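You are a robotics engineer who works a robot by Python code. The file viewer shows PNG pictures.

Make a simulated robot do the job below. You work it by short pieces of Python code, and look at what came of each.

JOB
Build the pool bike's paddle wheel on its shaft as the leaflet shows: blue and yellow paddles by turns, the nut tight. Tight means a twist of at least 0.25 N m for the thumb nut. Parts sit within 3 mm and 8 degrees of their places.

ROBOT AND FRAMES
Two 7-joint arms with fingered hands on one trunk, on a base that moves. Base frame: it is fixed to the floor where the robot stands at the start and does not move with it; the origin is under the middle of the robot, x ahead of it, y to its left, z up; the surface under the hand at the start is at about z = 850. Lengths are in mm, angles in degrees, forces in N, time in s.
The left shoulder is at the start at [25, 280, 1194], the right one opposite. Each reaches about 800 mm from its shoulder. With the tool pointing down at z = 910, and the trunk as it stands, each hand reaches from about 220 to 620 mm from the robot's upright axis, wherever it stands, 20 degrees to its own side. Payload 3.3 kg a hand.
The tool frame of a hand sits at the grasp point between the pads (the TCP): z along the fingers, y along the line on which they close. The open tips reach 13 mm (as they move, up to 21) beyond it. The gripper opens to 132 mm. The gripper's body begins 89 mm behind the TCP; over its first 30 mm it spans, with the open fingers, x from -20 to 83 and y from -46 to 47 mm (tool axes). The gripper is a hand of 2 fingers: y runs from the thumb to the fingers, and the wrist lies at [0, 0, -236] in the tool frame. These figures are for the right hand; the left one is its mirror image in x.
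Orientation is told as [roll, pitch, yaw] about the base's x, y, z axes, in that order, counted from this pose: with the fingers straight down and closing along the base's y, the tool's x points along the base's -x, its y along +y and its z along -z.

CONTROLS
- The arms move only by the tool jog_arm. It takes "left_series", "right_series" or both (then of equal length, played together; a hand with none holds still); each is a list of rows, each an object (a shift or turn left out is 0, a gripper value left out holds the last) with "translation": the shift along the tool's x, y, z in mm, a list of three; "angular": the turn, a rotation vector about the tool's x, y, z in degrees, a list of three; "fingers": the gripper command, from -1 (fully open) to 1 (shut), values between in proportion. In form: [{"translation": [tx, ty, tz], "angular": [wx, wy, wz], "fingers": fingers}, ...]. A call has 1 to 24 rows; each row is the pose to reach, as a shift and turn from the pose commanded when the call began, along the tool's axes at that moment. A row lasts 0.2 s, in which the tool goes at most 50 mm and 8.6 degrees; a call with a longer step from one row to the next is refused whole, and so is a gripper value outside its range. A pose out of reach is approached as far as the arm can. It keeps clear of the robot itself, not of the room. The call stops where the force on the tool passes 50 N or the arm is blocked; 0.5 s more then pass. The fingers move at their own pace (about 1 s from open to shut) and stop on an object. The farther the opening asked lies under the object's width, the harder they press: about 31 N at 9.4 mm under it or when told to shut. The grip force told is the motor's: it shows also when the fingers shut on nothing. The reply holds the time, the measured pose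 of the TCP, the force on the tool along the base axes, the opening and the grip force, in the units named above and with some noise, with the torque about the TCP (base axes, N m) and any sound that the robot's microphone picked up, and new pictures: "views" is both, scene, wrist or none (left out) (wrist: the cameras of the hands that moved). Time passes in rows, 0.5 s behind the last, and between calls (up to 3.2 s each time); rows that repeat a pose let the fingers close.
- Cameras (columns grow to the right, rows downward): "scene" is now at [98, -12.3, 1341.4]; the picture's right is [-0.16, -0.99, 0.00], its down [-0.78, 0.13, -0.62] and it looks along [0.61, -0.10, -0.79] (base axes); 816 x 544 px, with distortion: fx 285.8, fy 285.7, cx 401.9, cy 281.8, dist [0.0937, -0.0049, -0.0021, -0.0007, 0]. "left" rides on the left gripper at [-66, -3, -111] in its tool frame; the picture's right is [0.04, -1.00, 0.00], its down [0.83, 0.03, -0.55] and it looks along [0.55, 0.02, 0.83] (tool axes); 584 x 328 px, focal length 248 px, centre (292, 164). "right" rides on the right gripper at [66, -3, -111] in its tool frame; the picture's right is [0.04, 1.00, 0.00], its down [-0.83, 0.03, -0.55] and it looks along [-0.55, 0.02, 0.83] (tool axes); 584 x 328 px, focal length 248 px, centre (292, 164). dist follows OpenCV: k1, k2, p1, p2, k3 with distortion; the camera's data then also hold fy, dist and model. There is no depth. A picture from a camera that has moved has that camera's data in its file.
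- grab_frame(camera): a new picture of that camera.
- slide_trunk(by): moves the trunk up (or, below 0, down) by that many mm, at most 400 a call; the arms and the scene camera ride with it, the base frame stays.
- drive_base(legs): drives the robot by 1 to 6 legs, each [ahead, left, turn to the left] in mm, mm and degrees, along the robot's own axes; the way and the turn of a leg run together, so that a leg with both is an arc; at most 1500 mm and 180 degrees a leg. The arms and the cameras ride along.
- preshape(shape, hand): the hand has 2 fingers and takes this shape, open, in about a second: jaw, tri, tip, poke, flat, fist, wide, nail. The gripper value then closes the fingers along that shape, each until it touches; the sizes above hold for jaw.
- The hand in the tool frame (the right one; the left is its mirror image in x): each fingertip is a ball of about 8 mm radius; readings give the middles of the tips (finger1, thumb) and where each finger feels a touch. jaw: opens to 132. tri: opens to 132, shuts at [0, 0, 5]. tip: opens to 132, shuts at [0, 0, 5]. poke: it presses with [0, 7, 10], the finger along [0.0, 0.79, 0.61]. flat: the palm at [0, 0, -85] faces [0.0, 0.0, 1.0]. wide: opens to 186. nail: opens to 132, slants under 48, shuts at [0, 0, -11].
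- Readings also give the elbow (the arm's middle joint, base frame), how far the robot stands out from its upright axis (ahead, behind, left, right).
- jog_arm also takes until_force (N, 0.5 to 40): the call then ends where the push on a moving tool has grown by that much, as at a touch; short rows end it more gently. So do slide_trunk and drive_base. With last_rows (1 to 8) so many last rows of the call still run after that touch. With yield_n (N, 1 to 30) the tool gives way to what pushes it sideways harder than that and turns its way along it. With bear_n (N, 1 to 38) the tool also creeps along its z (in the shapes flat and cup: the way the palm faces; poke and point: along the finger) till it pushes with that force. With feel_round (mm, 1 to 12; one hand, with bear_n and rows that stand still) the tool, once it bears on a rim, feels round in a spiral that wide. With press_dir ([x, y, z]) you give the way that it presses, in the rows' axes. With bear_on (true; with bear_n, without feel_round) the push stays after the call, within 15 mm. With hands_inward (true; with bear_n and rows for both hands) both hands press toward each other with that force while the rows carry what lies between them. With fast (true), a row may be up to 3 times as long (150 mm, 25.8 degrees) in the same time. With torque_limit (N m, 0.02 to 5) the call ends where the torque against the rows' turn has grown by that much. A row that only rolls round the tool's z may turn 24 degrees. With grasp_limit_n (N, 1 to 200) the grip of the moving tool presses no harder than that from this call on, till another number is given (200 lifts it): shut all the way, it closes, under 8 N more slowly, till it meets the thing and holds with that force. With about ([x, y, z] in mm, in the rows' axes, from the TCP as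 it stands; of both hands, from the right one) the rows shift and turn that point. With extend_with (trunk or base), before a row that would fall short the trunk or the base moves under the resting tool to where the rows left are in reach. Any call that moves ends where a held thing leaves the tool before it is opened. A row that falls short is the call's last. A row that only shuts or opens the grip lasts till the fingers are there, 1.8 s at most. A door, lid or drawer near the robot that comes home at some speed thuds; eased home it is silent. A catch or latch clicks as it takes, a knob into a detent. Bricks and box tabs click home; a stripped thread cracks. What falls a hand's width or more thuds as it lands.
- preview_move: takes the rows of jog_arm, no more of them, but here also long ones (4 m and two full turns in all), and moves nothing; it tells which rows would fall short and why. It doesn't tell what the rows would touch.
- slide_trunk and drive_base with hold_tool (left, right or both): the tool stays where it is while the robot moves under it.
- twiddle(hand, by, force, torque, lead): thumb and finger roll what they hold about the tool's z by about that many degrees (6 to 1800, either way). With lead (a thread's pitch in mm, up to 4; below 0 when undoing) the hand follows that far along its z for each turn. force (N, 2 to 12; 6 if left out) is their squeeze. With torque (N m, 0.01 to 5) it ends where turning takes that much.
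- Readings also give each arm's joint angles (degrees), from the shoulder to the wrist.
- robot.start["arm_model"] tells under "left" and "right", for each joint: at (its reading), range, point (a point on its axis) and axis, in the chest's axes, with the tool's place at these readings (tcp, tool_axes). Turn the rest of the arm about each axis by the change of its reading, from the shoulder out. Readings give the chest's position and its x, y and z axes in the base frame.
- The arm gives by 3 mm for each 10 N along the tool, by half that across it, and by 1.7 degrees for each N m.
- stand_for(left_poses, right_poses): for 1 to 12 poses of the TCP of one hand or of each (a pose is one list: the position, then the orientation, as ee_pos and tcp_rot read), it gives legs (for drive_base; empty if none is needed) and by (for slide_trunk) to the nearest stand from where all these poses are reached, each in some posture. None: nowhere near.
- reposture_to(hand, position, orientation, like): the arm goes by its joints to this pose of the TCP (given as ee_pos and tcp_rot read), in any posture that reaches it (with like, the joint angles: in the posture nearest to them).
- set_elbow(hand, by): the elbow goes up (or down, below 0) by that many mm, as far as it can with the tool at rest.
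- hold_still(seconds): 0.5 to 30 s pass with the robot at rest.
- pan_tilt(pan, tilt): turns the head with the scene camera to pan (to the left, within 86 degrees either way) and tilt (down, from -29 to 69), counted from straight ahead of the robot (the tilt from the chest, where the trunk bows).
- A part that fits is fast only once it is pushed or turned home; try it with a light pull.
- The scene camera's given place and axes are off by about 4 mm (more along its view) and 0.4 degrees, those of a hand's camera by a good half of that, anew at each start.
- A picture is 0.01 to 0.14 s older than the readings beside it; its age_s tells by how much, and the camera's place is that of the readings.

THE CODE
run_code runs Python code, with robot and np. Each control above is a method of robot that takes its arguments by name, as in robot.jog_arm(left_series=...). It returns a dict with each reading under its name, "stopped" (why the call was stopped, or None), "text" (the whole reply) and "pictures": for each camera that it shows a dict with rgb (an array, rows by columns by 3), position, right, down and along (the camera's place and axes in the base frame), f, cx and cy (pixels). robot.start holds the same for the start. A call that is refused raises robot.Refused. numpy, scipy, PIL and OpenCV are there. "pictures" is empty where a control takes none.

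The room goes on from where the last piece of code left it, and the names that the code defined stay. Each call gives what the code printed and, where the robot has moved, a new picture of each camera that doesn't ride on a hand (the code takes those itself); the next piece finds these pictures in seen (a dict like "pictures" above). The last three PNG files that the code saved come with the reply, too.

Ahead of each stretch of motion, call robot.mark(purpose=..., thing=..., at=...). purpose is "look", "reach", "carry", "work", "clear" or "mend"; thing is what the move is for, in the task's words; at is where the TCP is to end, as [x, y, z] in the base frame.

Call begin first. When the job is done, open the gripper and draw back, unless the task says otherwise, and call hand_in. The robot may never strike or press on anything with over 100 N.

Request:
begin()

```text
The code runs in /workdir/runs/start0.
clock: 0.0
left_ee_pos: [391.6, 121.0, 1140.0]
left_tcp_rot: [0.0, 0.1, 0.0]
left_wrist_force: [-0.2, 1.1, -0.5]
left_torque: [-0.03, 0.03, 0.01]
left_grip_width: 132.1
left_grasp_force: 0.1
left_shape: jaw
left_fingertips: [[-0.3, 74.5, 5.0], [0.6, -74.5, 5.0]]
left_joint angles: [141.7, 1.0, -116.0, 75.2, -83.7, 54.1, -114.8]
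left_elbow: [223.0, 261.1, 1412.0]
right_ee_pos: [387.1, -132.5, 1211.9]
right_tcp_rot: [0.0, 0.1, 0.0]
right_wrist_force: [-0.5, -1.0, -0.4]
right_torque: [0.04, 0.01, 0.01]
right_grip_width: 131.7
right_grasp_force: 0.1
right_shape: jaw
right_fingertips: [[-0.5, 74.8, 3.9], [0.1, -73.8, 5.0]]
right_joint angles: [154.7, -11.8, -143.2, 62.9, -80.5, 82.7, 47.4]
right_elbow: [172.3, -202.6, 1435.4]
trunk travel left (down, up): [-475.0, 286.0]
robot x, y, heading: [-1.2, 0.5, 0.1]
stands out: [483.0, 280.0, 343.0, 341.0]
chest position: [9.7, -0.1, 1192.7]
chest axes: [[0.9996, 0.0, -0.0295], [0.0, 1.0, -0.0002], [0.0295, 0.0002, 0.9996]]
head pan, tilt: [-9.4, 51.8]
at 0 s; pictures: scene
```

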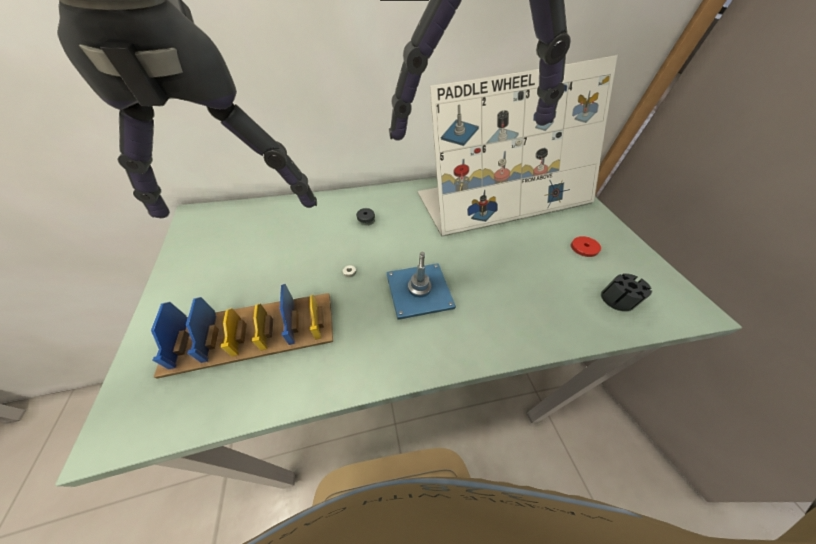

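```python
from PIL import Image
import cv2
print(robot.start.keys())
print(robot.start['arm_model'])
s=robot.grab_frame(camera='scene')
print(s.keys())
p=s['pictures']['scene']
print({k:v for k,v in p.items() if k!='rgb'})
P0=p
def save(p,name,box=None,k=3):
    im=Image.fromarray(p['rgb'] if isinstance(p,dict) else p)
    if box: im=im.crop(box)
    im=im.resize((int(im.width*k),int(im.height*k)),Image.BICUBIC)
    im.save(name)
save(p,'leaf.png',(420,45,630,245),5)
l=robot.grab_frame(camera='left')['pictures']['left']
r=robot.grab_frame(camera='right')['pictures']['right']
L0,R0=l,r
print({k:v for k,v in l.items() if k!='rgb'})
print({k:v for k,v in r.items() if k!='rgb'})
save(l,'l.png',k=2);save(r,'r.png',k=2)
```

```text
dict_keys(['stopped', 'text', 'clock', 'left_ee_pos', 'left_tcp_rot', 'left_wrist_force', 'left_torque', 'left_grip_width', 'left_grasp_force', 'left_shape', 'left_fingertips', 'left_joint angles', 'left_elbow', 'right_ee_pos', 'right_tcp_rot', 'right_wrist_force', 'right_torque', 'right_grip_width', 'right_grasp_force', 'right_shape', 'right_fingertips', 'right_joint angles', 'right_elbow', 'trunk travel left (down, up)', 'robot x, y, heading', 'stands out', 'chest position', 'chest axes', 'head pan, tilt', 'pictures', 'arm_model'])
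{'left': {'at': [141.71, 0.97, -115.96, 75.2, -83.72, 54.1, -114.84], 'range': [[-66.0, 170.0], [-23.0, 147.0], [-147.0, 147.0], [2.0, 144.0], [-84.0, 84.0], [-115.0, 115.0], [-172.0, 172.0]], 'point': [[15.7, 214.0, 0.9], [15.7, 280.0, 0.9], [69.6, 281.5, 69.7], [205.3, 259.5, 222.8], [318.6, 95.2, 236.6], [372.0, 119.3, 196.8], [373.7, 119.3, 141.8]], 'axis': [[0.0, -1.0, -0.0002], [-0.7871, -0.0001, 0.6168], [-0.6168, -0.0169, -0.787], [0.7031, 0.4377, -0.5604], [-0.5059, -0.2459, -0.8268], [-0.4199, 0.9075, -0.013], [-0.032, -0.0005, 0.9995]], 'slides': [False, False, False, False, False, False, False], 'tcp': [379.5, 119.4, -39.5], 'tool_axes': [[-0.9995, 0.0001, -0.032], [0.0001, 1.0, 0.0005], [0.032, 0.0005, -0.9995]]}, 'right': {'at': [154.73, -11.8, -143.17, 62.9, -80.51, 82.66, 47.43], 'range': [[-66.0, 170.0], [-23.0, 147.0], [-147.0, 147.0], [2.0, 144.0], [-84.0, 84.0], [-115.0, 115.0], [-172.0, 172.0]], 'point': [[15.7, -214.3, 0.8], [15.7, -280.4, 0.8], [52.0, -262.6, 78.3], [155.5, -204.3, 246.3], [313.4, -84.8, 275.1], [365.3, -132.3, 267.8], [367.1, -132.4, 212.8]], 'axis': [[0.0, -1.0, -0.0002], [0.9058, 0.0001, -0.4236], [0.4147, 0.2043, 0.8867], [-0.6124, 0.7835, 0.1058], [0.0625, -0.0855, 0.9944], [0.6764, 0.7362, 0.0208], [0.0317, -0.0009, -0.9995]], 'slides': [False, False, False, False, False, False, False], 'tcp': [372.8, -132.6, 31.6], 'tool_axes': [[-0.9995, 0.0003, -0.0317], [0.0004, 1.0, -0.0009], [0.0317, -0.0009, -0.9995]]}}
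dict_keys(['stopped', 'text', 'taken', 'pictures'])
{'position': array([  98. ,  -12.3, 1341.4]), 'right': array([-1.639e-01, -9.865e-01,  7.000e-04]), 'down': array([-0.7772,  0.1287, -0.6159]), 'along': array([ 0.6075, -0.1015, -0.7878]), 'f': 285.8, 'cx': 401.9, 'cy': 281.8, 'fy': 285.7, 'dist': array([ 0.0937, -0.0049, -0.0021, -0.0007,  0.    ]), 'model': 'radial', 'age_s': 0.102}
{'position': array([ 455.5,  117.1, 1250.8]), 'right': array([-4.170e-02, -9.992e-01, -3.000e-04]), 'down': array([-0.8328,  0.0345,  0.5526]), 'along': array([-0.5521,  0.0233, -0.8335]), 'f': 247.5, 'cx': 292.0, 'cy': 164.0, 'age_s': 0.09}
{'position': array([ 320.6, -133.6, 1323.5]), 'right': array([-0.0406,  0.9992, -0.0019]), 'down': array([0.8331, 0.035 , 0.5521]), 'along': array([ 0.5517,  0.0209, -0.8338]), 'f': 247.5, 'cx': 292.0, 'cy': 164.0, 'age_s': 0.105}
at 0 s; pictures: leaf.png, l.png, r.png
```

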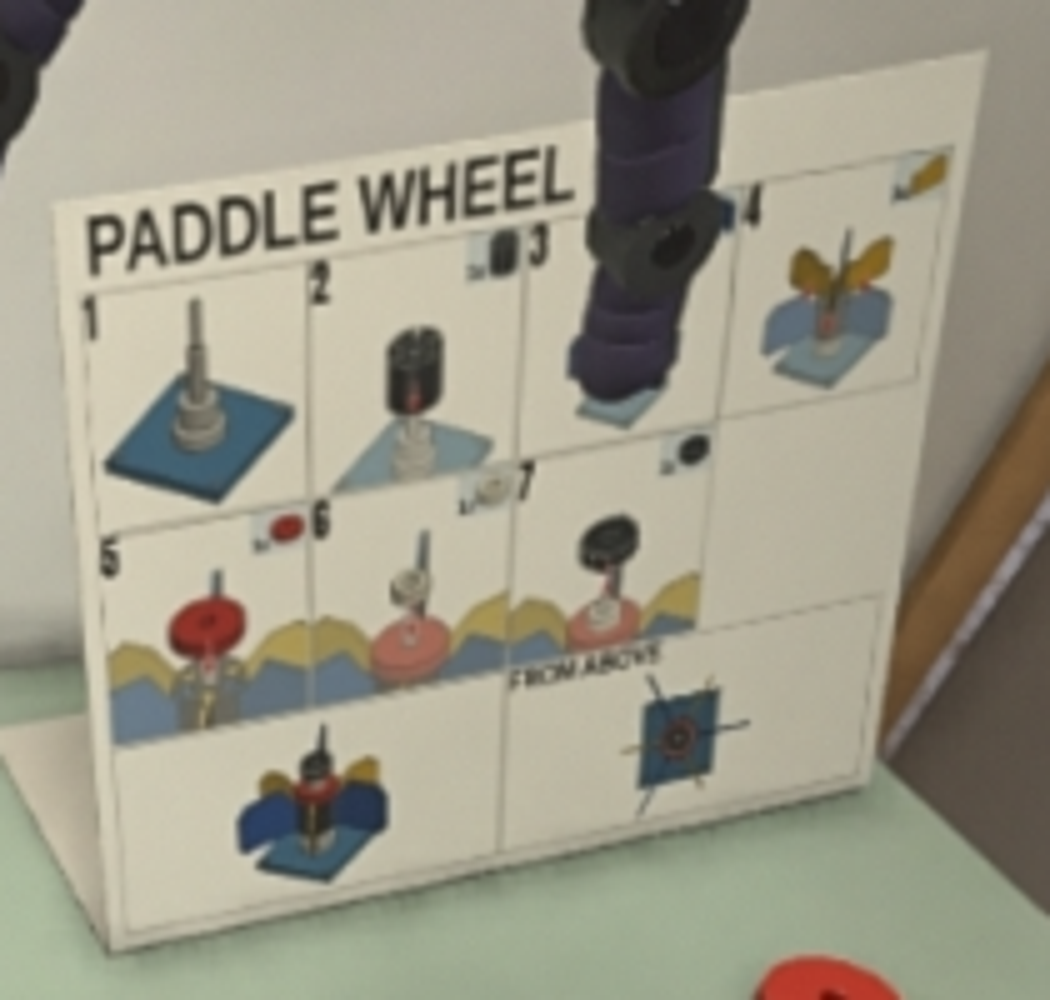

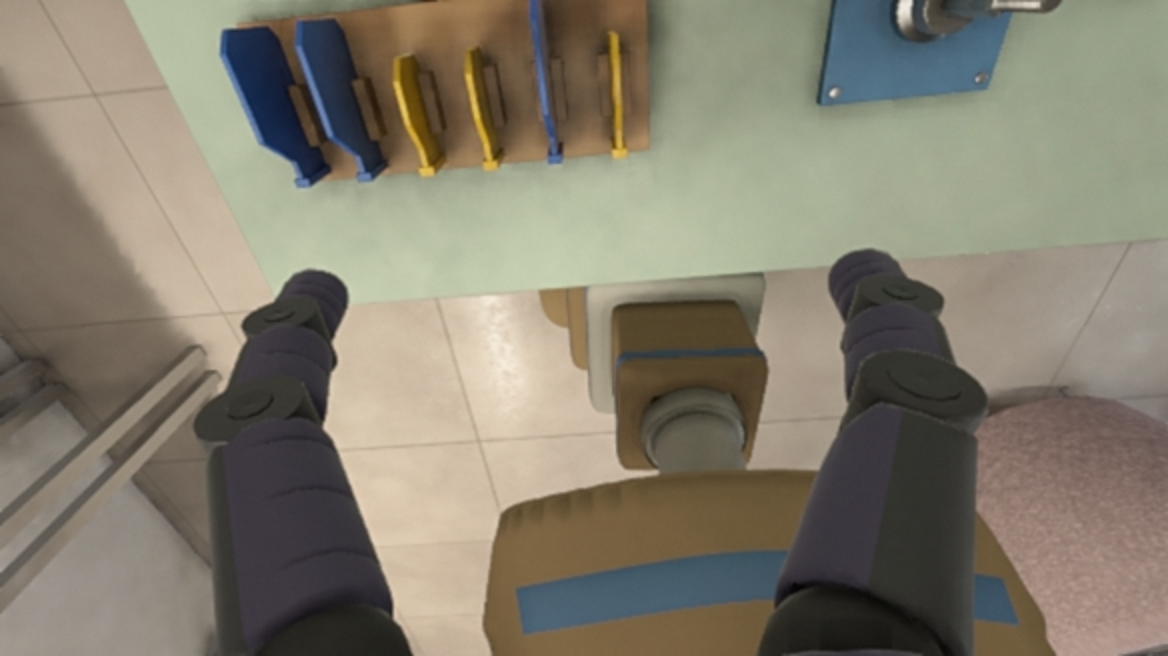

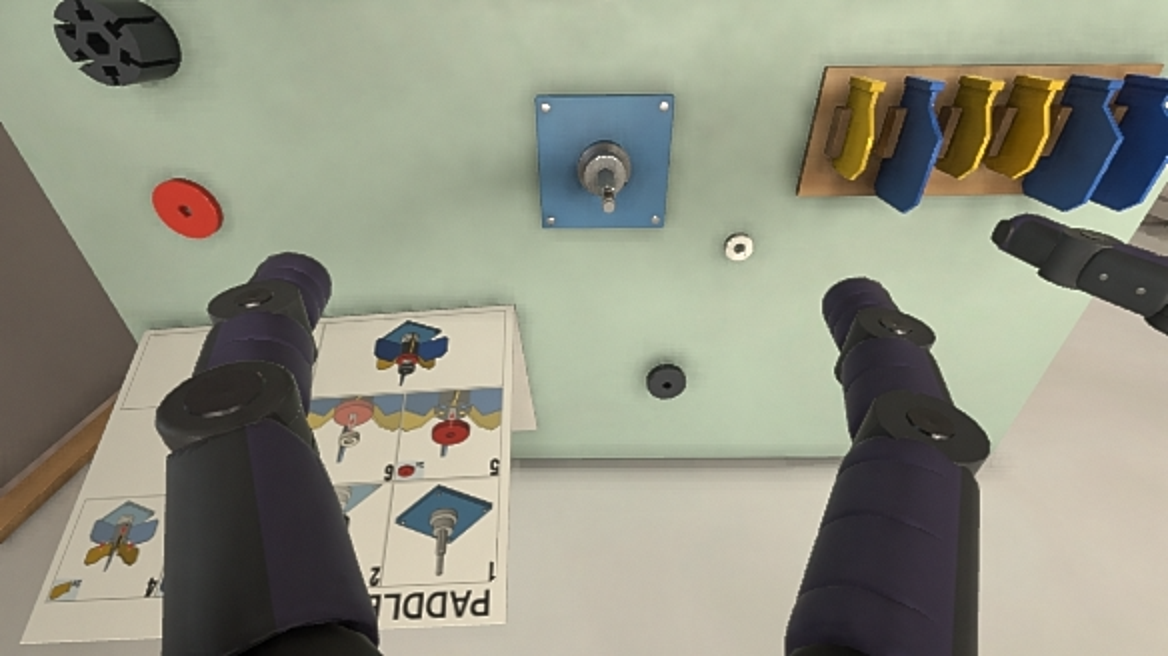

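```python
from scipy.spatial.transform import Rotation as Rot
def grab(cam,n=6):
    ps=[robot.grab_frame(camera=cam)['pictures'][cam] for i in range(n)]
    p=dict(ps[-1]); p['rgb']=np.clip(np.mean([q['rgb'].astype(float) for q in ps],0)+.5,0,255).astype(np.uint8)
    for k in ('position','right','down','along'):
        p[k]=np.mean([q[k] for q in ps],0)
    return p
def KD(p):
    K=np.array([[p['f'],0,p['cx']],[0,p.get('fy',p['f']),p['cy']],[0,0,1.]])
    return K,np.array(p.get('dist',np.zeros(5)),float)
def RC(p):
    M=np.array([p['right'],p['down'],p['along']],float)
    u,_,vt=np.linalg.svd(M); return u@vt
def ray(p,uv):
    K,D=KD(p)
    x=cv2.undistortPointsIter(np.array([[uv]],float),K,D,None,None,(3,50,1e-9))[0,0]
    d=RC(p).T@np.array([x[0],x[1],1]); return d/np.linalg.norm(d)
def onz(p,uv,z):
    d=ray(p,uv); o=np.array(p['position']); return o+d*(z-o[2])/d[2]
def proj(p,X):
    K,D=KD(p); X=np.atleast_2d(np.array(X,float))
    Xc=(X-p['position'])@RC(p).T
    return cv2.projectPoints(Xc,np.zeros(3),np.zeros(3),K,D)[0][:,0,:]
def tri(obs):
    A=np.zeros((3,3));b=np.zeros(3)
    for p,uv in obs:
        d=ray(p,uv);M=np.eye(3)-np.outer(d,d);A+=M;b+=M@p['position']
    X=np.linalg.solve(A,b)
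    return X,[np.round(proj(p,X)[0]-uv,1) for p,uv in obs]
from PIL import ImageDraw
def zoom(p,name,box,k=8,pts=None,step=10,gamma=1.0,lines=None):
    a=p['rgb'] if isinstance(p,dict) else p
    if gamma!=1: a=(255*(a/255.)**gamma).astype(np.uint8)
    im=Image.fromarray(a).crop(box); im=im.resize((im.width*k,im.height*k),Image.BICUBIC)
    d=ImageDraw.Draw(im)
    f=lambda u,v:((u-box[0]+.5)*k,(v-box[1]+.5)*k)
    for u in range((box[0]+step-1)//step*step,box[2],step):
        x,_=f(u,0); d.line([x,0,x,7],fill=(255,0,255)); d.text((x+2,7),str(u),fill=(255,0,255))
    for v in range((box[1]+step-1)//step*step,box[3],step):
        _,y=f(0,v); d.line([0,y,7,y],fill=(255,0,255)); d.text((9,y-5),str(v),fill=(255,0,255))
    if pts is not None:
        for u,v in pts:
            x,y=f(u,v); d.ellipse([x-1.5,y-1.5,x+1.5,y+1.5],fill=(255,0,0))
    if lines is not None:
        for L in lines:
            d.line([f(u,v) for u,v in L],fill=(255,0,255),width=1)
    if name: im.save(name)
    return im
S0=grab('scene',10);L0=grab('left',10);R0=grab('right',10)
zoom(S0,'a.png',(140,270,345,390),6)
zoom(S0,'b.png',(330,195,470,330),8)
zoom(S0,'c.png',(560,225,670,320),10,gamma=.6)
```

```text
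at 0 s; pictures: a.png, b.png, c.png
```

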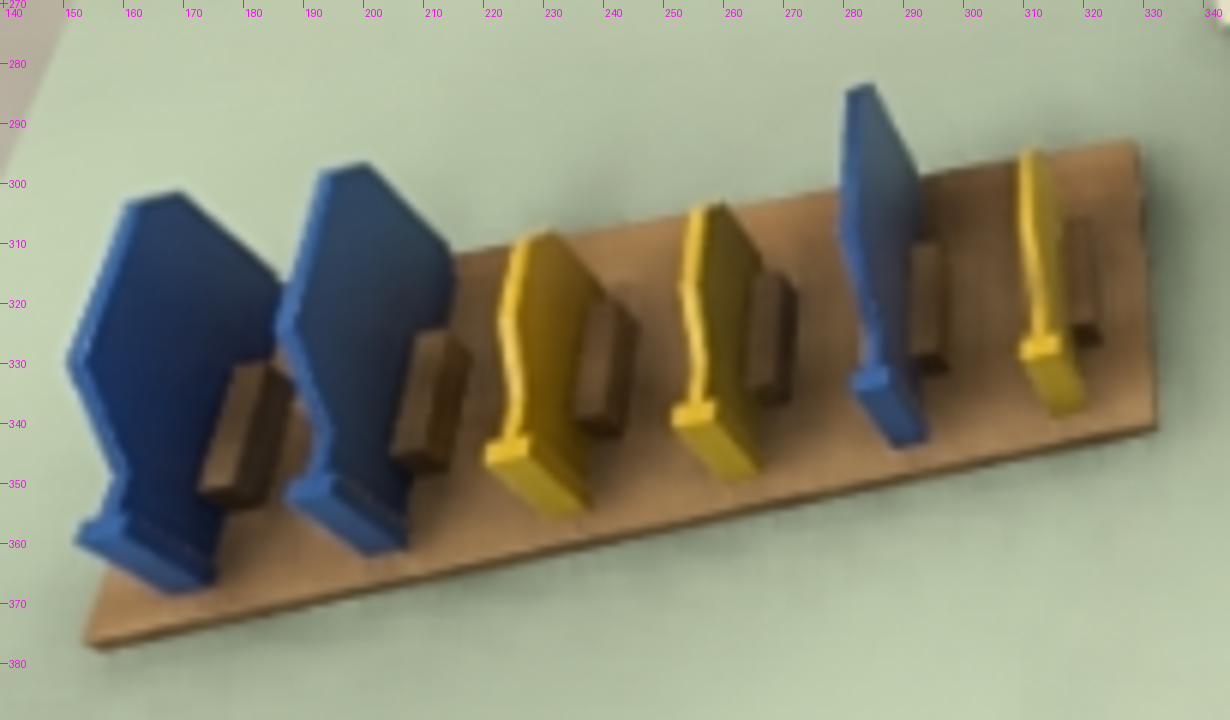

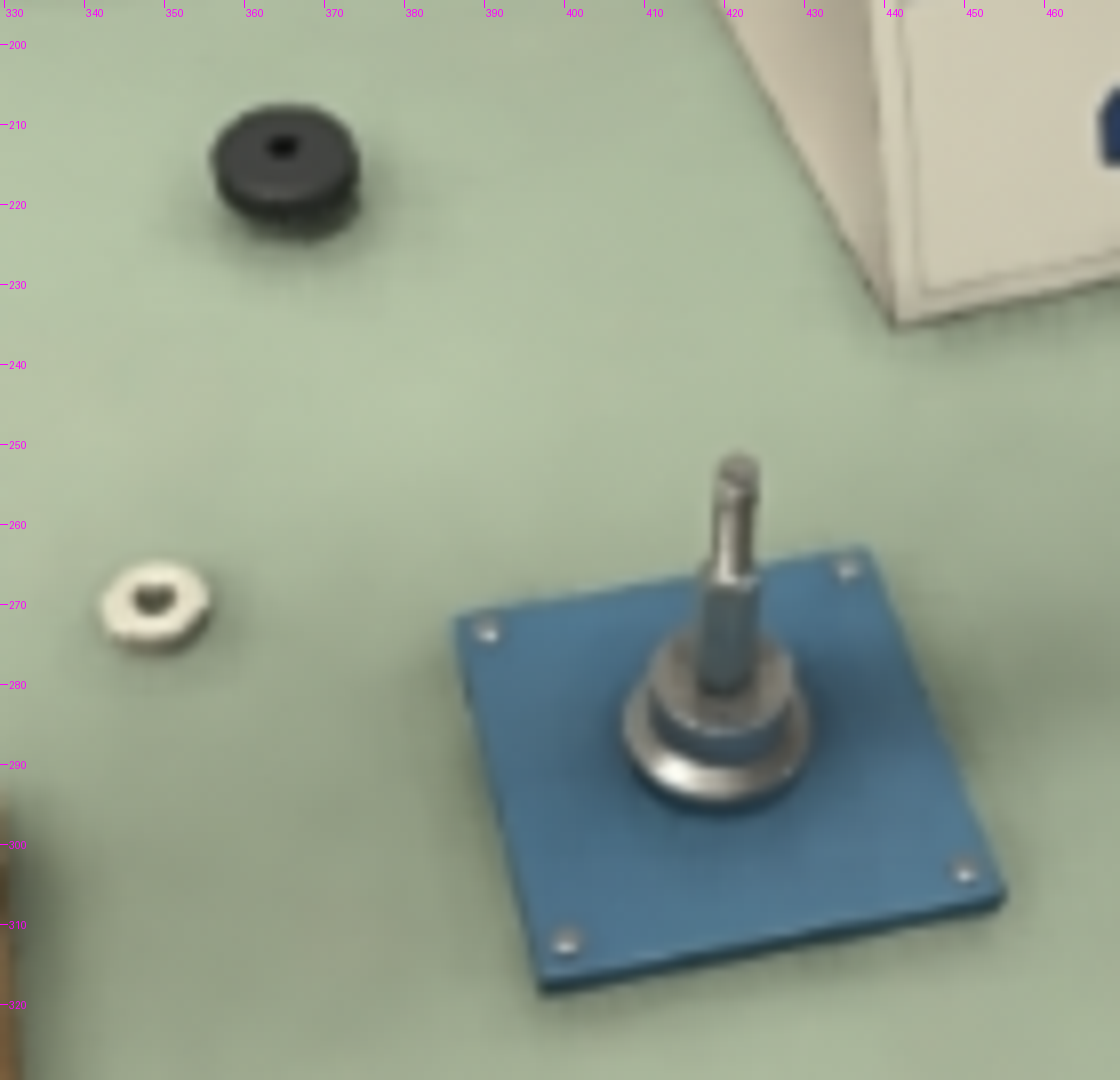

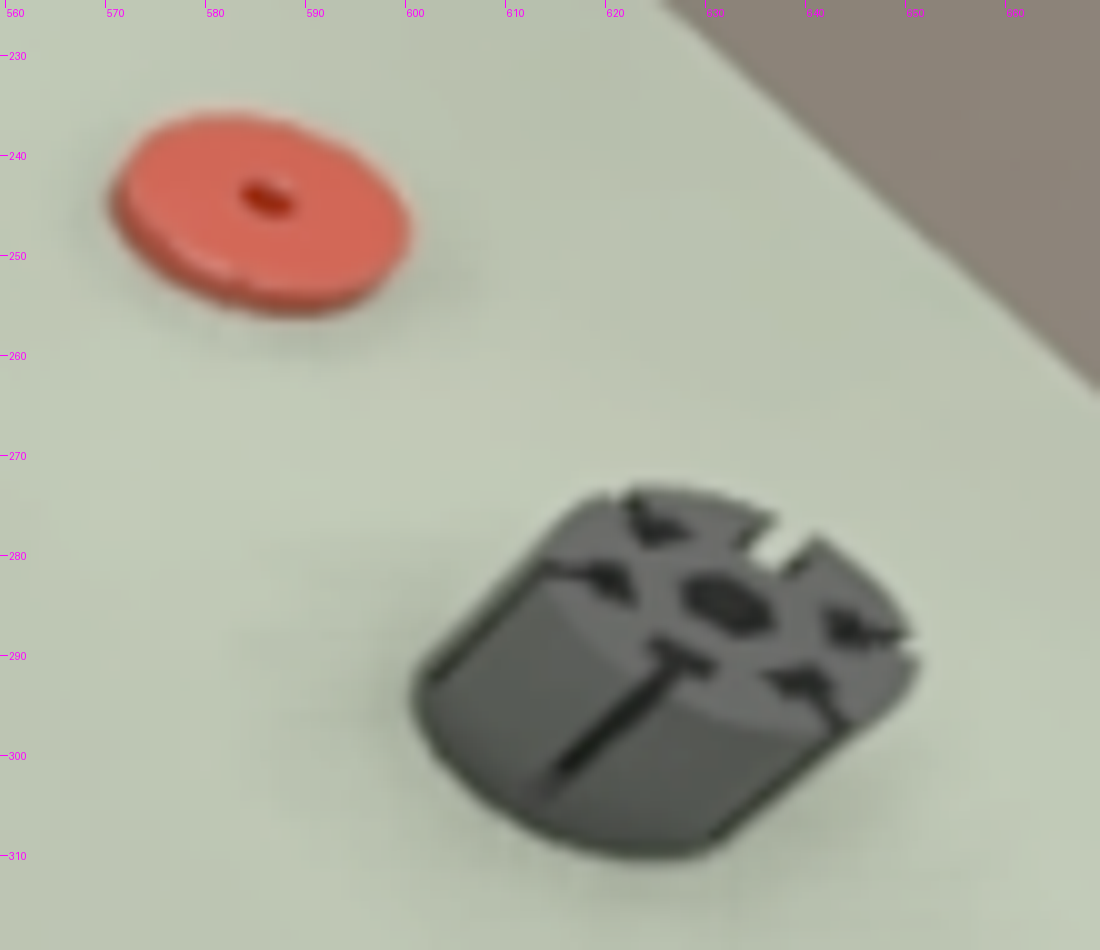

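```python
zoom(R0,'a.png',(10,0,130,130),8,gamma=.55)
zoom(R0,'b.png',(255,35,390,210),6,gamma=.8)
zoom(L0,'c.png',(100,0,340,105),6)
```

```text
at 0 s; pictures: a.png, b.png, c.png
```

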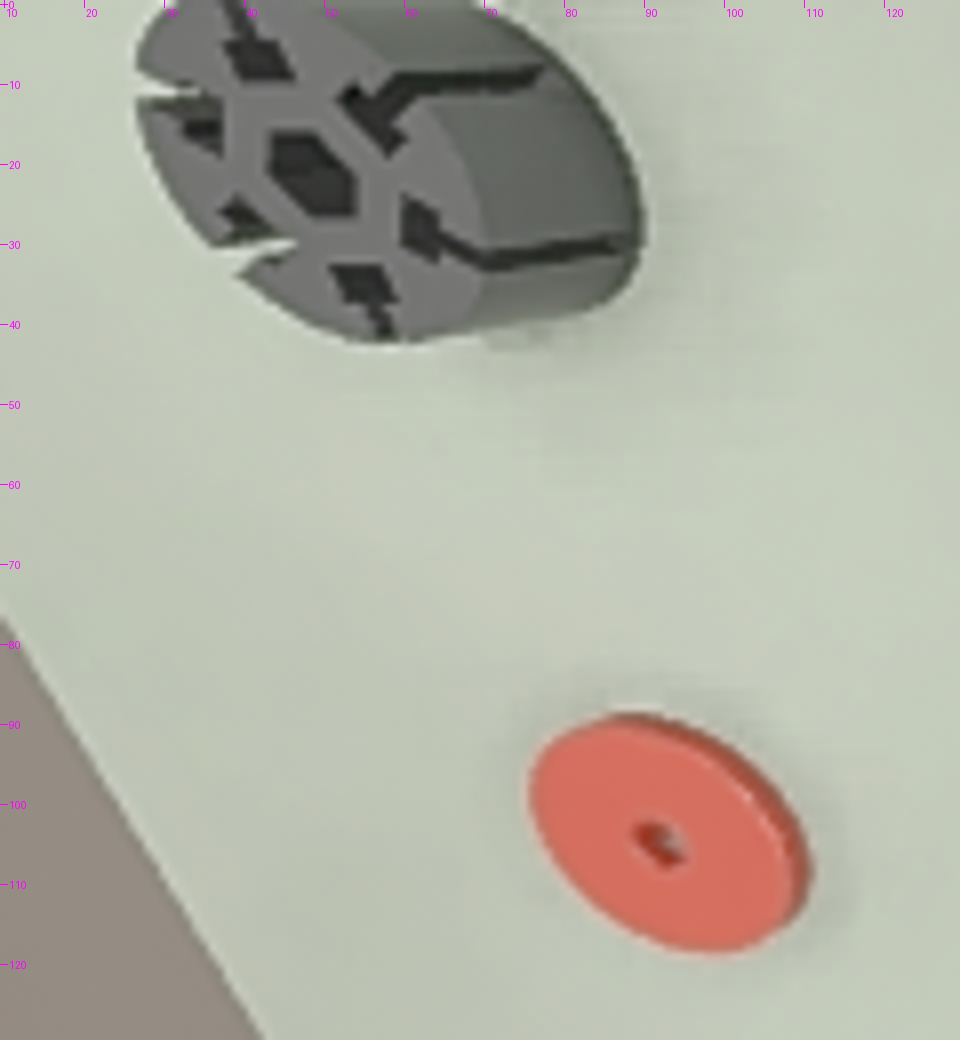

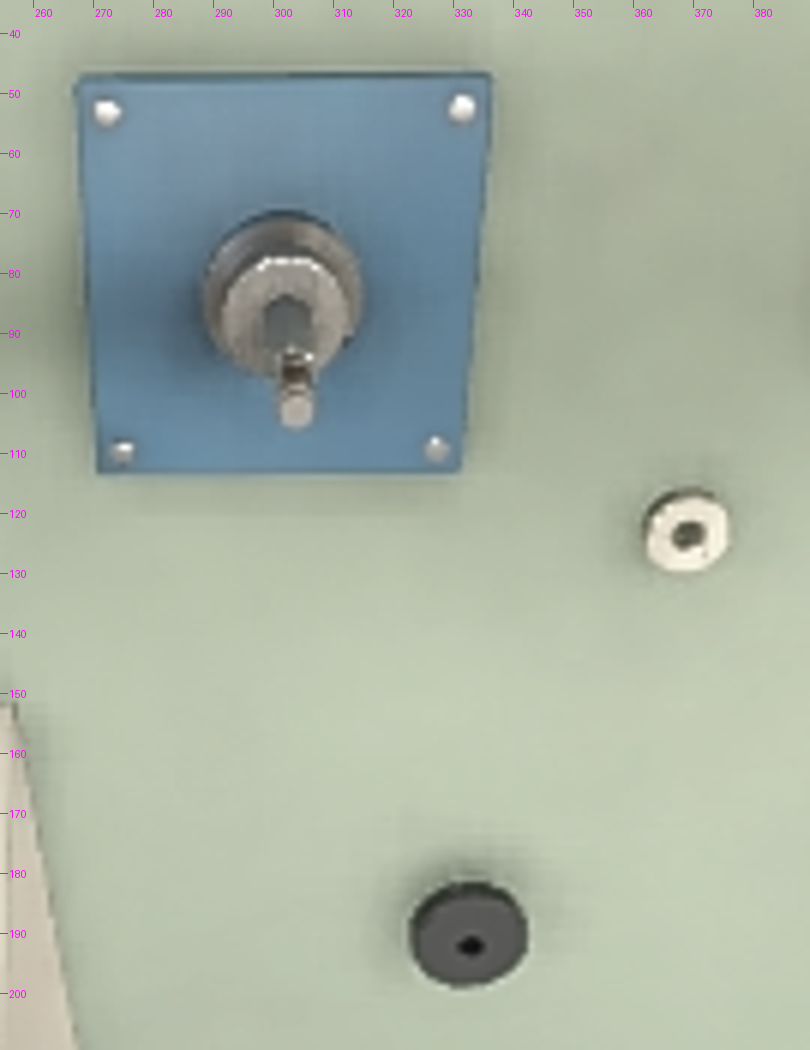

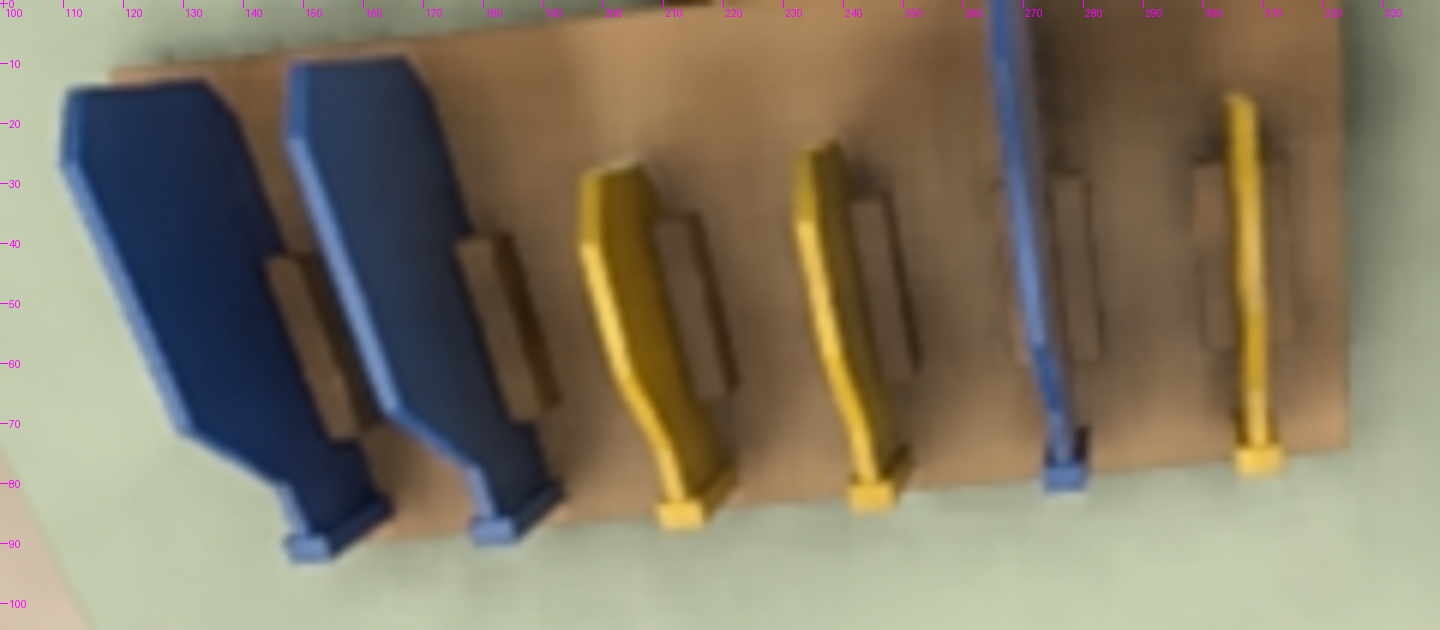

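```python
np.set_printoptions(precision=2,suppress=True,linewidth=160)
def zp(x,y,box,k): return (box[0]+x/k-.5, box[1]+y/k-.5)
bS=(330,195);bR=(255,35)
F={}
F['screw_nl']=[(S0,zp(566,942,bS,8)),(R0,zp(462,108,bR,6))]
F['screw_nr']=[(S0,zp(965,872,bS,8)),(R0,zp(107,112,bR,6))]
F['screw_fl']=[(S0,zp(488,631,bS,8)),(R0,zp(436,449,bR,6))]
F['screw_fr']=[(S0,zp(848,569,bS,8)),(R0,zp(122,452,bR,6))]
F['tip']=[(S0,zp(738,468,bS,8)),(R0,zp(296,411,bR,6))]
F['washer']=[(S0,zp(155,600,bS,8)),(R0,zp(688,535,bR,6))]
F['nut']=[(S0,zp(284,147,bS,8)),(R0,zp(471,946,bR,6))]
F['red']=[(S0,zp(267,200,(560,225),10)),(R0,zp(659,844,(10,0),8))]
F['hub']=[(S0,zp(727,604,(560,225),10)),(R0,zp(313,174,(10,0),8))]
bS=(140,270);bL=(100,0)
for i,(a,b) in enumerate([((100,531),(308,547)),((312,490),(493,530)),((508,452),(680,514)),((694,415),(871,495)),((870,381),(1065,477)),((1040,348),(1259,459))]):
    F['T%d'%i]=[(S0,zp(*a,bS,6)),(L0,zp(*b,bL,6))]
F['rack_nr']=[(S0,zp(1157,425,bS,6)),(L0,zp(1348,447,bL,6))]
for k,v in F.items(): print(k,*tri(v))
def ortho(p,c,z,half,res=0.1):
    # top view: up = +x, left = +y
    n=int(2*half/res); g=(np.arange(n)-(n-1)/2)*res
    X=c[0]-g[:,None]+0*g[None,:]; Y=c[1]-g[None,:]+0*g[:,None]
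    P=np.stack([X,Y,np.full_like(X,z)],-1).reshape(-1,3)
    Xc=(P-p['position'])@RC(p).T; x=Xc[:,0]/Xc[:,2]; y=Xc[:,1]/Xc[:,2]
    K,D=KD(p); r2=x*x+y*y; rad=1+D[0]*r2+D[1]*r2**2+D[4]*r2**3
    xd=x*rad+2*D[2]*x*y+D[3]*(r2+2*x*x); yd=y*rad+D[2]*(r2+2*y*y)+2*D[3]*x*y
    u=(K[0,0]*xd+K[0,2]).reshape(n,n).astype(np.float32); v=(K[1,1]*yd+K[1,2]).reshape(n,n).astype(np.float32)
    return cv2.remap(p['rgb'],u,v,cv2.INTER_CUBIC)
def show_ortho(p,c,z,half,res=0.1,name=None,gamma=1,step=10,polys=None):
    a=ortho(p,c,z,half,res); a=(255*(a/255.)**gamma).astype(np.uint8); n=a.shape[0]
    im=Image.fromarray(a); d=ImageDraw.Draw(im)
    f=lambda x,y:((c[1]-y)/res+(n-1)/2,(c[0]-x)/res+(n-1)/2)
    for x in np.arange(np.ceil((c[0]-half)/step)*step,c[0]+half,step):
        _,v=f(x,0); d.line([0,v,8,v],fill=(255,0,255)); d.text((10,v-5),'%d'%x,fill=(255,0,255))
    for y in np.arange(np.ceil((c[1]-half)/step)*step,c[1]+half,step):
        u,_=f(0,y); d.line([u,0,u,8],fill=(255,0,255)); d.text((u+2,8),'%d'%y,fill=(255,0,255))
    if polys:
        for L in polys: d.line([f(q[0],q[1]) for q in L],fill=(255,0,0),width=1)
    if name: im.save(name)
    return im
def hcat(ims,name):
    W=sum(i.width for i in ims);H=max(i.height for i in ims);o=Image.new('RGB',(W,H));x=0
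    for i in ims:o.paste(i,(x,0));x+=i.width
    o.save(name)
h=tri(F['hub'])[0]
hcat([show_ortho(S0,h,h[2],35,gamma=.55),show_ortho(R0,h,h[2],35,gamma=.55)],'a.png')
zoom(S0,'b.png',(435,130,605,235),8)
zoom(np.ascontiguousarray(R0['rgb'][::-1,::-1]),'c.png',(320,0,584,180),5)
```

```text
screw_nl [394.86 -60.75 857.28] [array([1. , 0.4]), array([1.1, 0.7])]
screw_nr [ 400.18 -163.98  855.96] [array([0.9, 0.3]), array([1. , 0.6])]
screw_fl [499.28 -55.69 854.69] [array([0.8, 0.4]), array([0.9, 0.6])]
screw_fr [ 504.07 -159.01  856.14] [array([1. , 0.3]), array([1. , 0.6])]
tip [ 450.35 -109.6   960.86] [array([0.9, 0.4]), array([1. , 0.7])]
washer [527.23  34.55 852.53] [array([0.7, 0.4]), array([0.7, 0.6])]
nut [704.6  -18.17 862.58] [array([0.6, 0.5]), array([0.6, 0.6])]
red [ 506.69 -512.21  860.05] [array([ 1.7, -0.3]), array([2.1, 0.3])]
hub [ 362.47 -494.2   897.35] [array([ 1.8, -0.3]), array([2.4, 0.6])]
T0 [354.42 327.6  896.04] [array([ 2.5, -0.2]), array([-1.9,  0.7])]
T1 [356.79 281.35 896.27] [array([ 1.9, -0.2]), array([-1.5,  0.6])]
T2 [358.92 235.49 896.89] [array([ 1.5, -0.3]), array([-1.3,  0.5])]
T3 [361.55 189.56 897.27] [array([ 1.3, -0.3]), array([-1.3,  0.5])]
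T4 [363.87 143.75 897.68] [array([ 1.2, -0.4]), array([-1.3,  0.5])]
T5 [366.31  98.12 897.8 ] [array([ 0.7, -0.3]), array([-0.9,  0.4])]
rack_nr [358.04  72.88 856.66] [array([ 0.6, -0.3]), array([-0.8,  0.3])]
at 0 s; pictures: a.png, b.png, c.png
```

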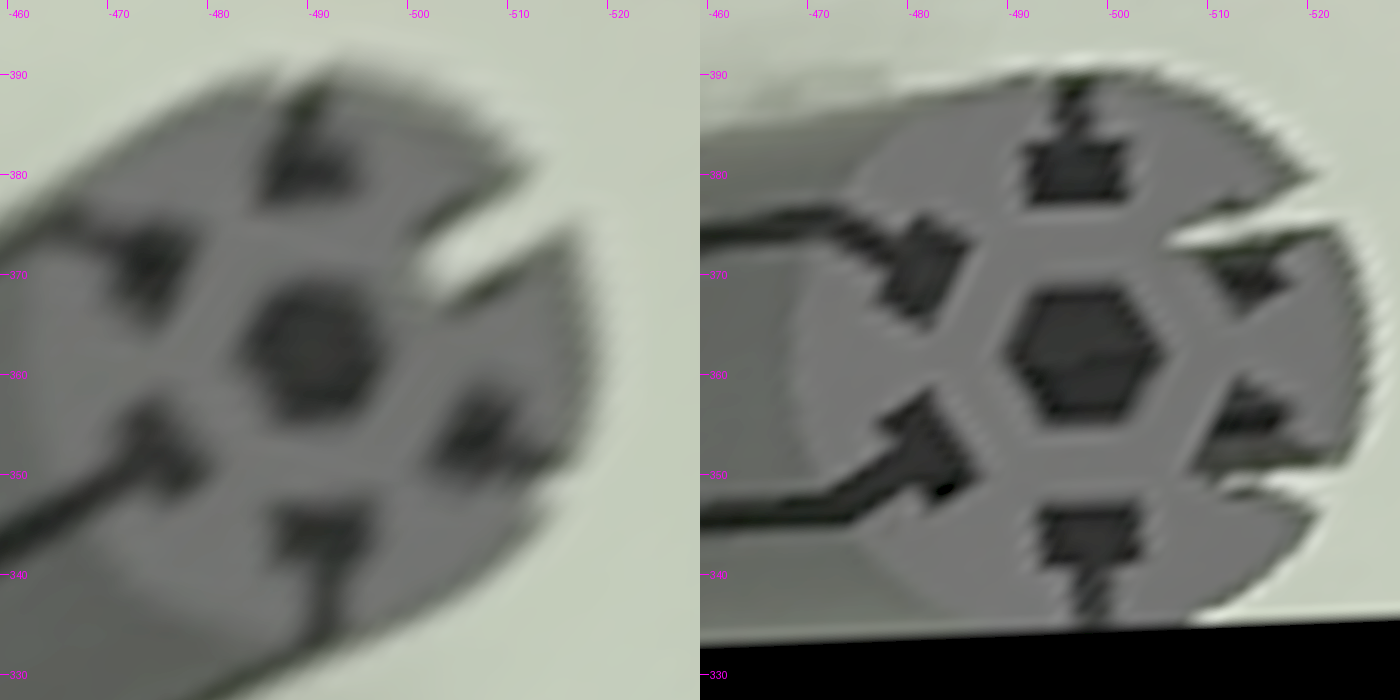

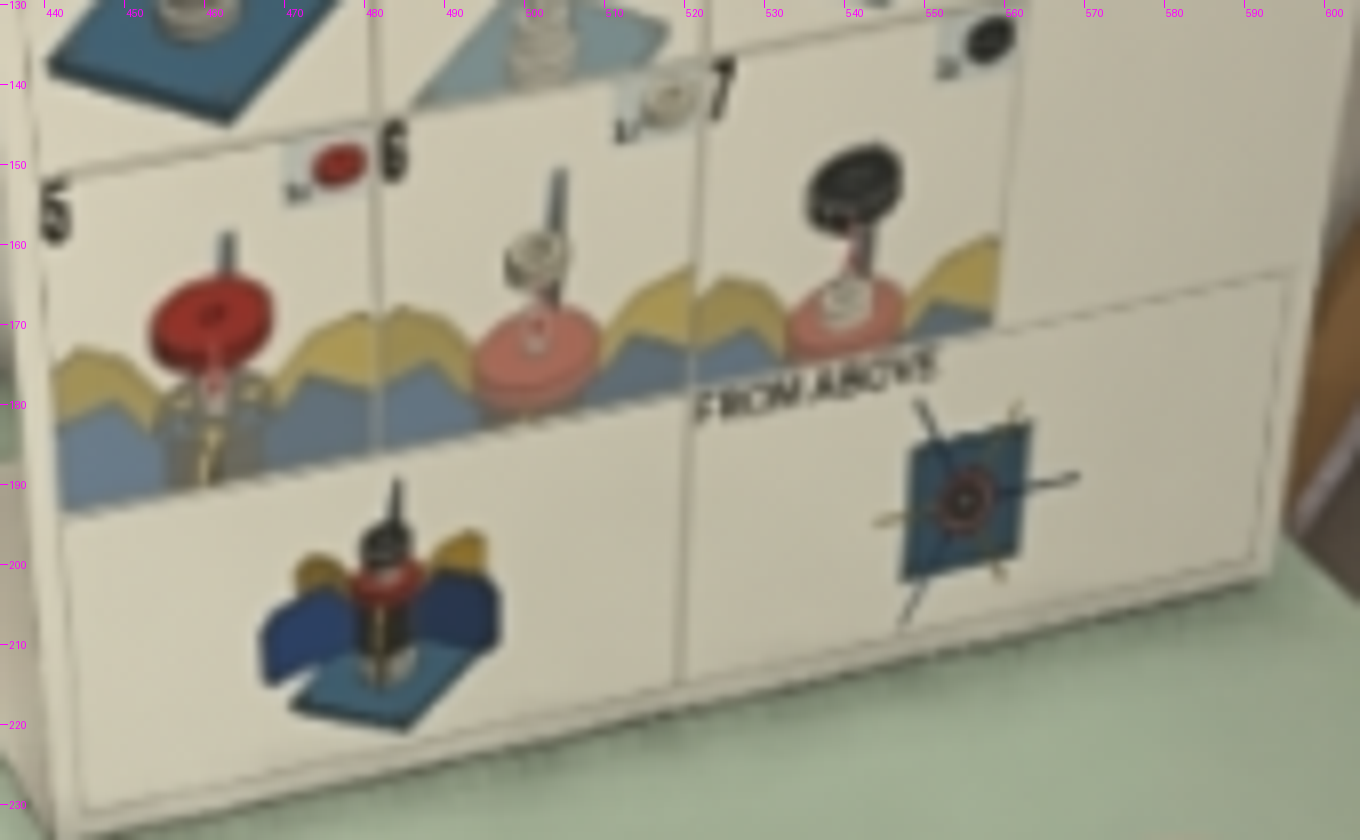

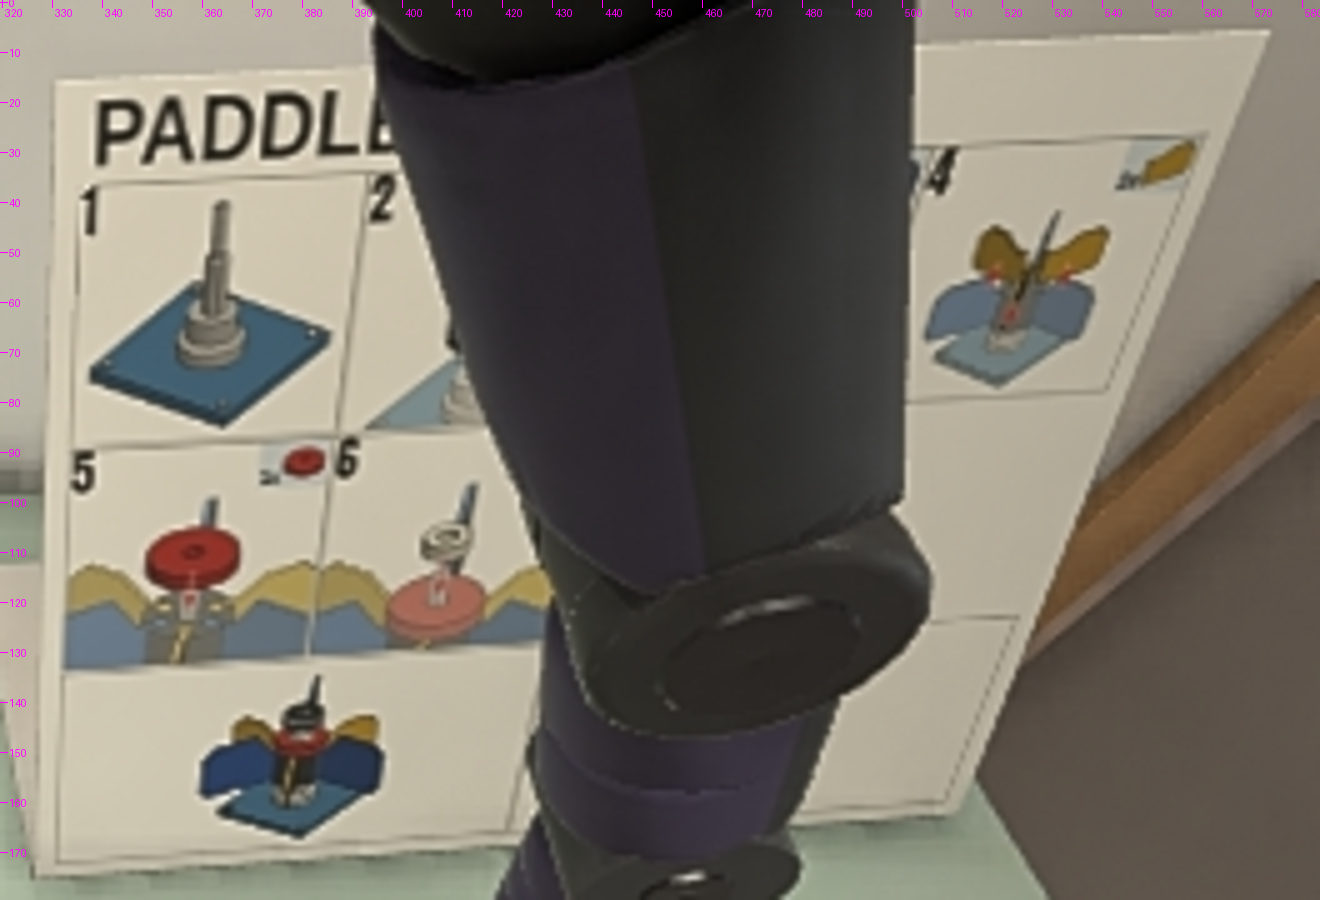

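```python
for n,uv in dict(tl=(58,484),tr=(741,326),fl=(178,204),lf1=(441,235),lf2=(598,201),lf3=(418,190)).items(): print(n,onz(S0,uv,850))
print('leaf top', tri([(S0,(431,85)),(R0,(583-331,327-16))]), tri([(S0,(617,55)),(R0,(583-573,327-6))]))
def sf(**k):
    try:
        r=robot.stand_for(**k); print({a:b for a,b in r.items() if a not in('pictures','stopped')} if r else r)
    except Exception as e: print('ERR',e)
sf(right_poses=[[362,-494,885,0,0,0],[450,-110,1000,0,0,30]])
sf(right_poses=[[705,-18,860,0,0,0]])
sf(left_poses=[[705,-18,860,0,0,0]])
sl=lambda th,r=55:[450+r*np.cos(np.radians(th)),-110+r*np.sin(np.radians(th))]
LP=[[*sl(t),z,0,0,180+t] for t in (33,93,153,-147,-87,-27) for z in (930,980)]
sf(left_poses=LP)
for q in LP[::2]: print(q,end=' '); sf(left_poses=[q])
sf(right_poses=[[400,328,900,0,0,0]])
sf(right_poses=[[507,-512,855,0,0,0]])
sf(right_poses=[[527,35,855,0,0,0]])
sf(left_poses=[[527,35,855,0,0,0]])
```

```text
tl [220.45 417.52 850.  ]
tr [ 277.72 -656.06  850.  ]
fl [821.23 452.01 850.  ]
lf1 [ 606.9  -195.91  850.  ]
lf2 [ 658.84 -631.84  850.  ]
lf3 [ 799.43 -176.13  850.  ]
leaf top (array([ 766.42, -183.99, 1109.9 ]), [array([0.2, 0.2]), array([0.2, 0.3])]) (array([ 788.06, -585.77, 1121.61]), [array([ 1.8, -1.5]), array([ 2.7, -1.3])])
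{'text': 'legs: []\nby: 0.0', 'legs': [], 'by': 0.0}
{'text': 'legs: [[150.0, 75.0, 0.0], [0.0, 0.0, 30.0]]\nby: 0.0', 'legs': [[150.0, 75.0, 0.0], [0.0, 0.0, 30.0]], 'by': 0.0}
{'text': 'legs: [[150.0, -75.0, 0.0], [0.0, 0.0, -30.0]]\nby: 0.0', 'legs': [[150.0, -75.0, 0.0], [0.0, 0.0, -30.0]], 'by': 0.0}
{'text': 'legs: [[150.0, -150.0, 0.0]]\nby: 0.0', 'legs': [[150.0, -150.0, 0.0]], 'by': 0.0}
[np.float64(496.1268812369983), np.float64(-80.04485307417352), 930, 0, 0, 213] {'text': 'legs: [[150.0, -75.0, 0.0]]\nby: 0.0', 'legs': [[150.0, -75.0, 0.0]], 'by': 0.0}
[np.float64(447.12152240663806), np.float64(-55.07537558849844), 930, 0, 0, 273] {'text': 'legs: [[75.0, -75.0, 0.0]]\nby: 0.0', 'legs': [[75.0, -75.0, 0.0]], 'by': 0.0}
[np.float64(400.99464116963975), np.float64(-85.03052251432493), 930, 0, 0, 333] {'text': 'legs: [[75.0, -75.0, 0.0]]\nby: 0.0', 'legs': [[75.0, -75.0, 0.0]], 'by': 0.0}
[np.float64(403.8731187630017), np.float64(-139.9551469258265), 930, 0, 0, 33] {'text': 'legs: [[75.0, -150.0, 0.0]]\nby: 0.0', 'legs': [[75.0, -150.0, 0.0]], 'by': 0.0}
[np.float64(452.87847759336194), np.float64(-164.92462441150155), 930, 0, 0, 93] {'text': 'legs: [[150.0, -150.0, 0.0]]\nby: 0.0', 'legs': [[150.0, -150.0, 0.0]], 'by': 0.0}
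[np.float64(499.00535883036025), np.float64(-134.96947748567507), 930, 0, 0, 153] {'text': 'legs: [[150.0, -150.0, 0.0]]\nby: 0.0', 'legs': [[150.0, -150.0, 0.0]], 'by': 0.0}
{'text': 'legs: [[-75.0, 375.0, 0.0], [0.0, 0.0, 15.0]]\nby: 0.0', 'legs': [[-75.0, 375.0, 0.0], [0.0, 0.0, 15.0]], 'by': 0.0}
{'text': 'legs: [[75.0, -75.0, 0.0]]\nby: 0.0', 'legs': [[75.0, -75.0, 0.0]], 'by': 0.0}
{'text': 'legs: [[150.0, 75.0, 0.0]]\nby: 0.0', 'legs': [[150.0, 75.0, 0.0]], 'by': 0.0}
{'text': 'legs: [[150.0, 0.0, 0.0]]\nby: 0.0', 'legs': [[150.0, 0.0, 0.0]], 'by': 0.0}
at 0 s; pictures: scene
```

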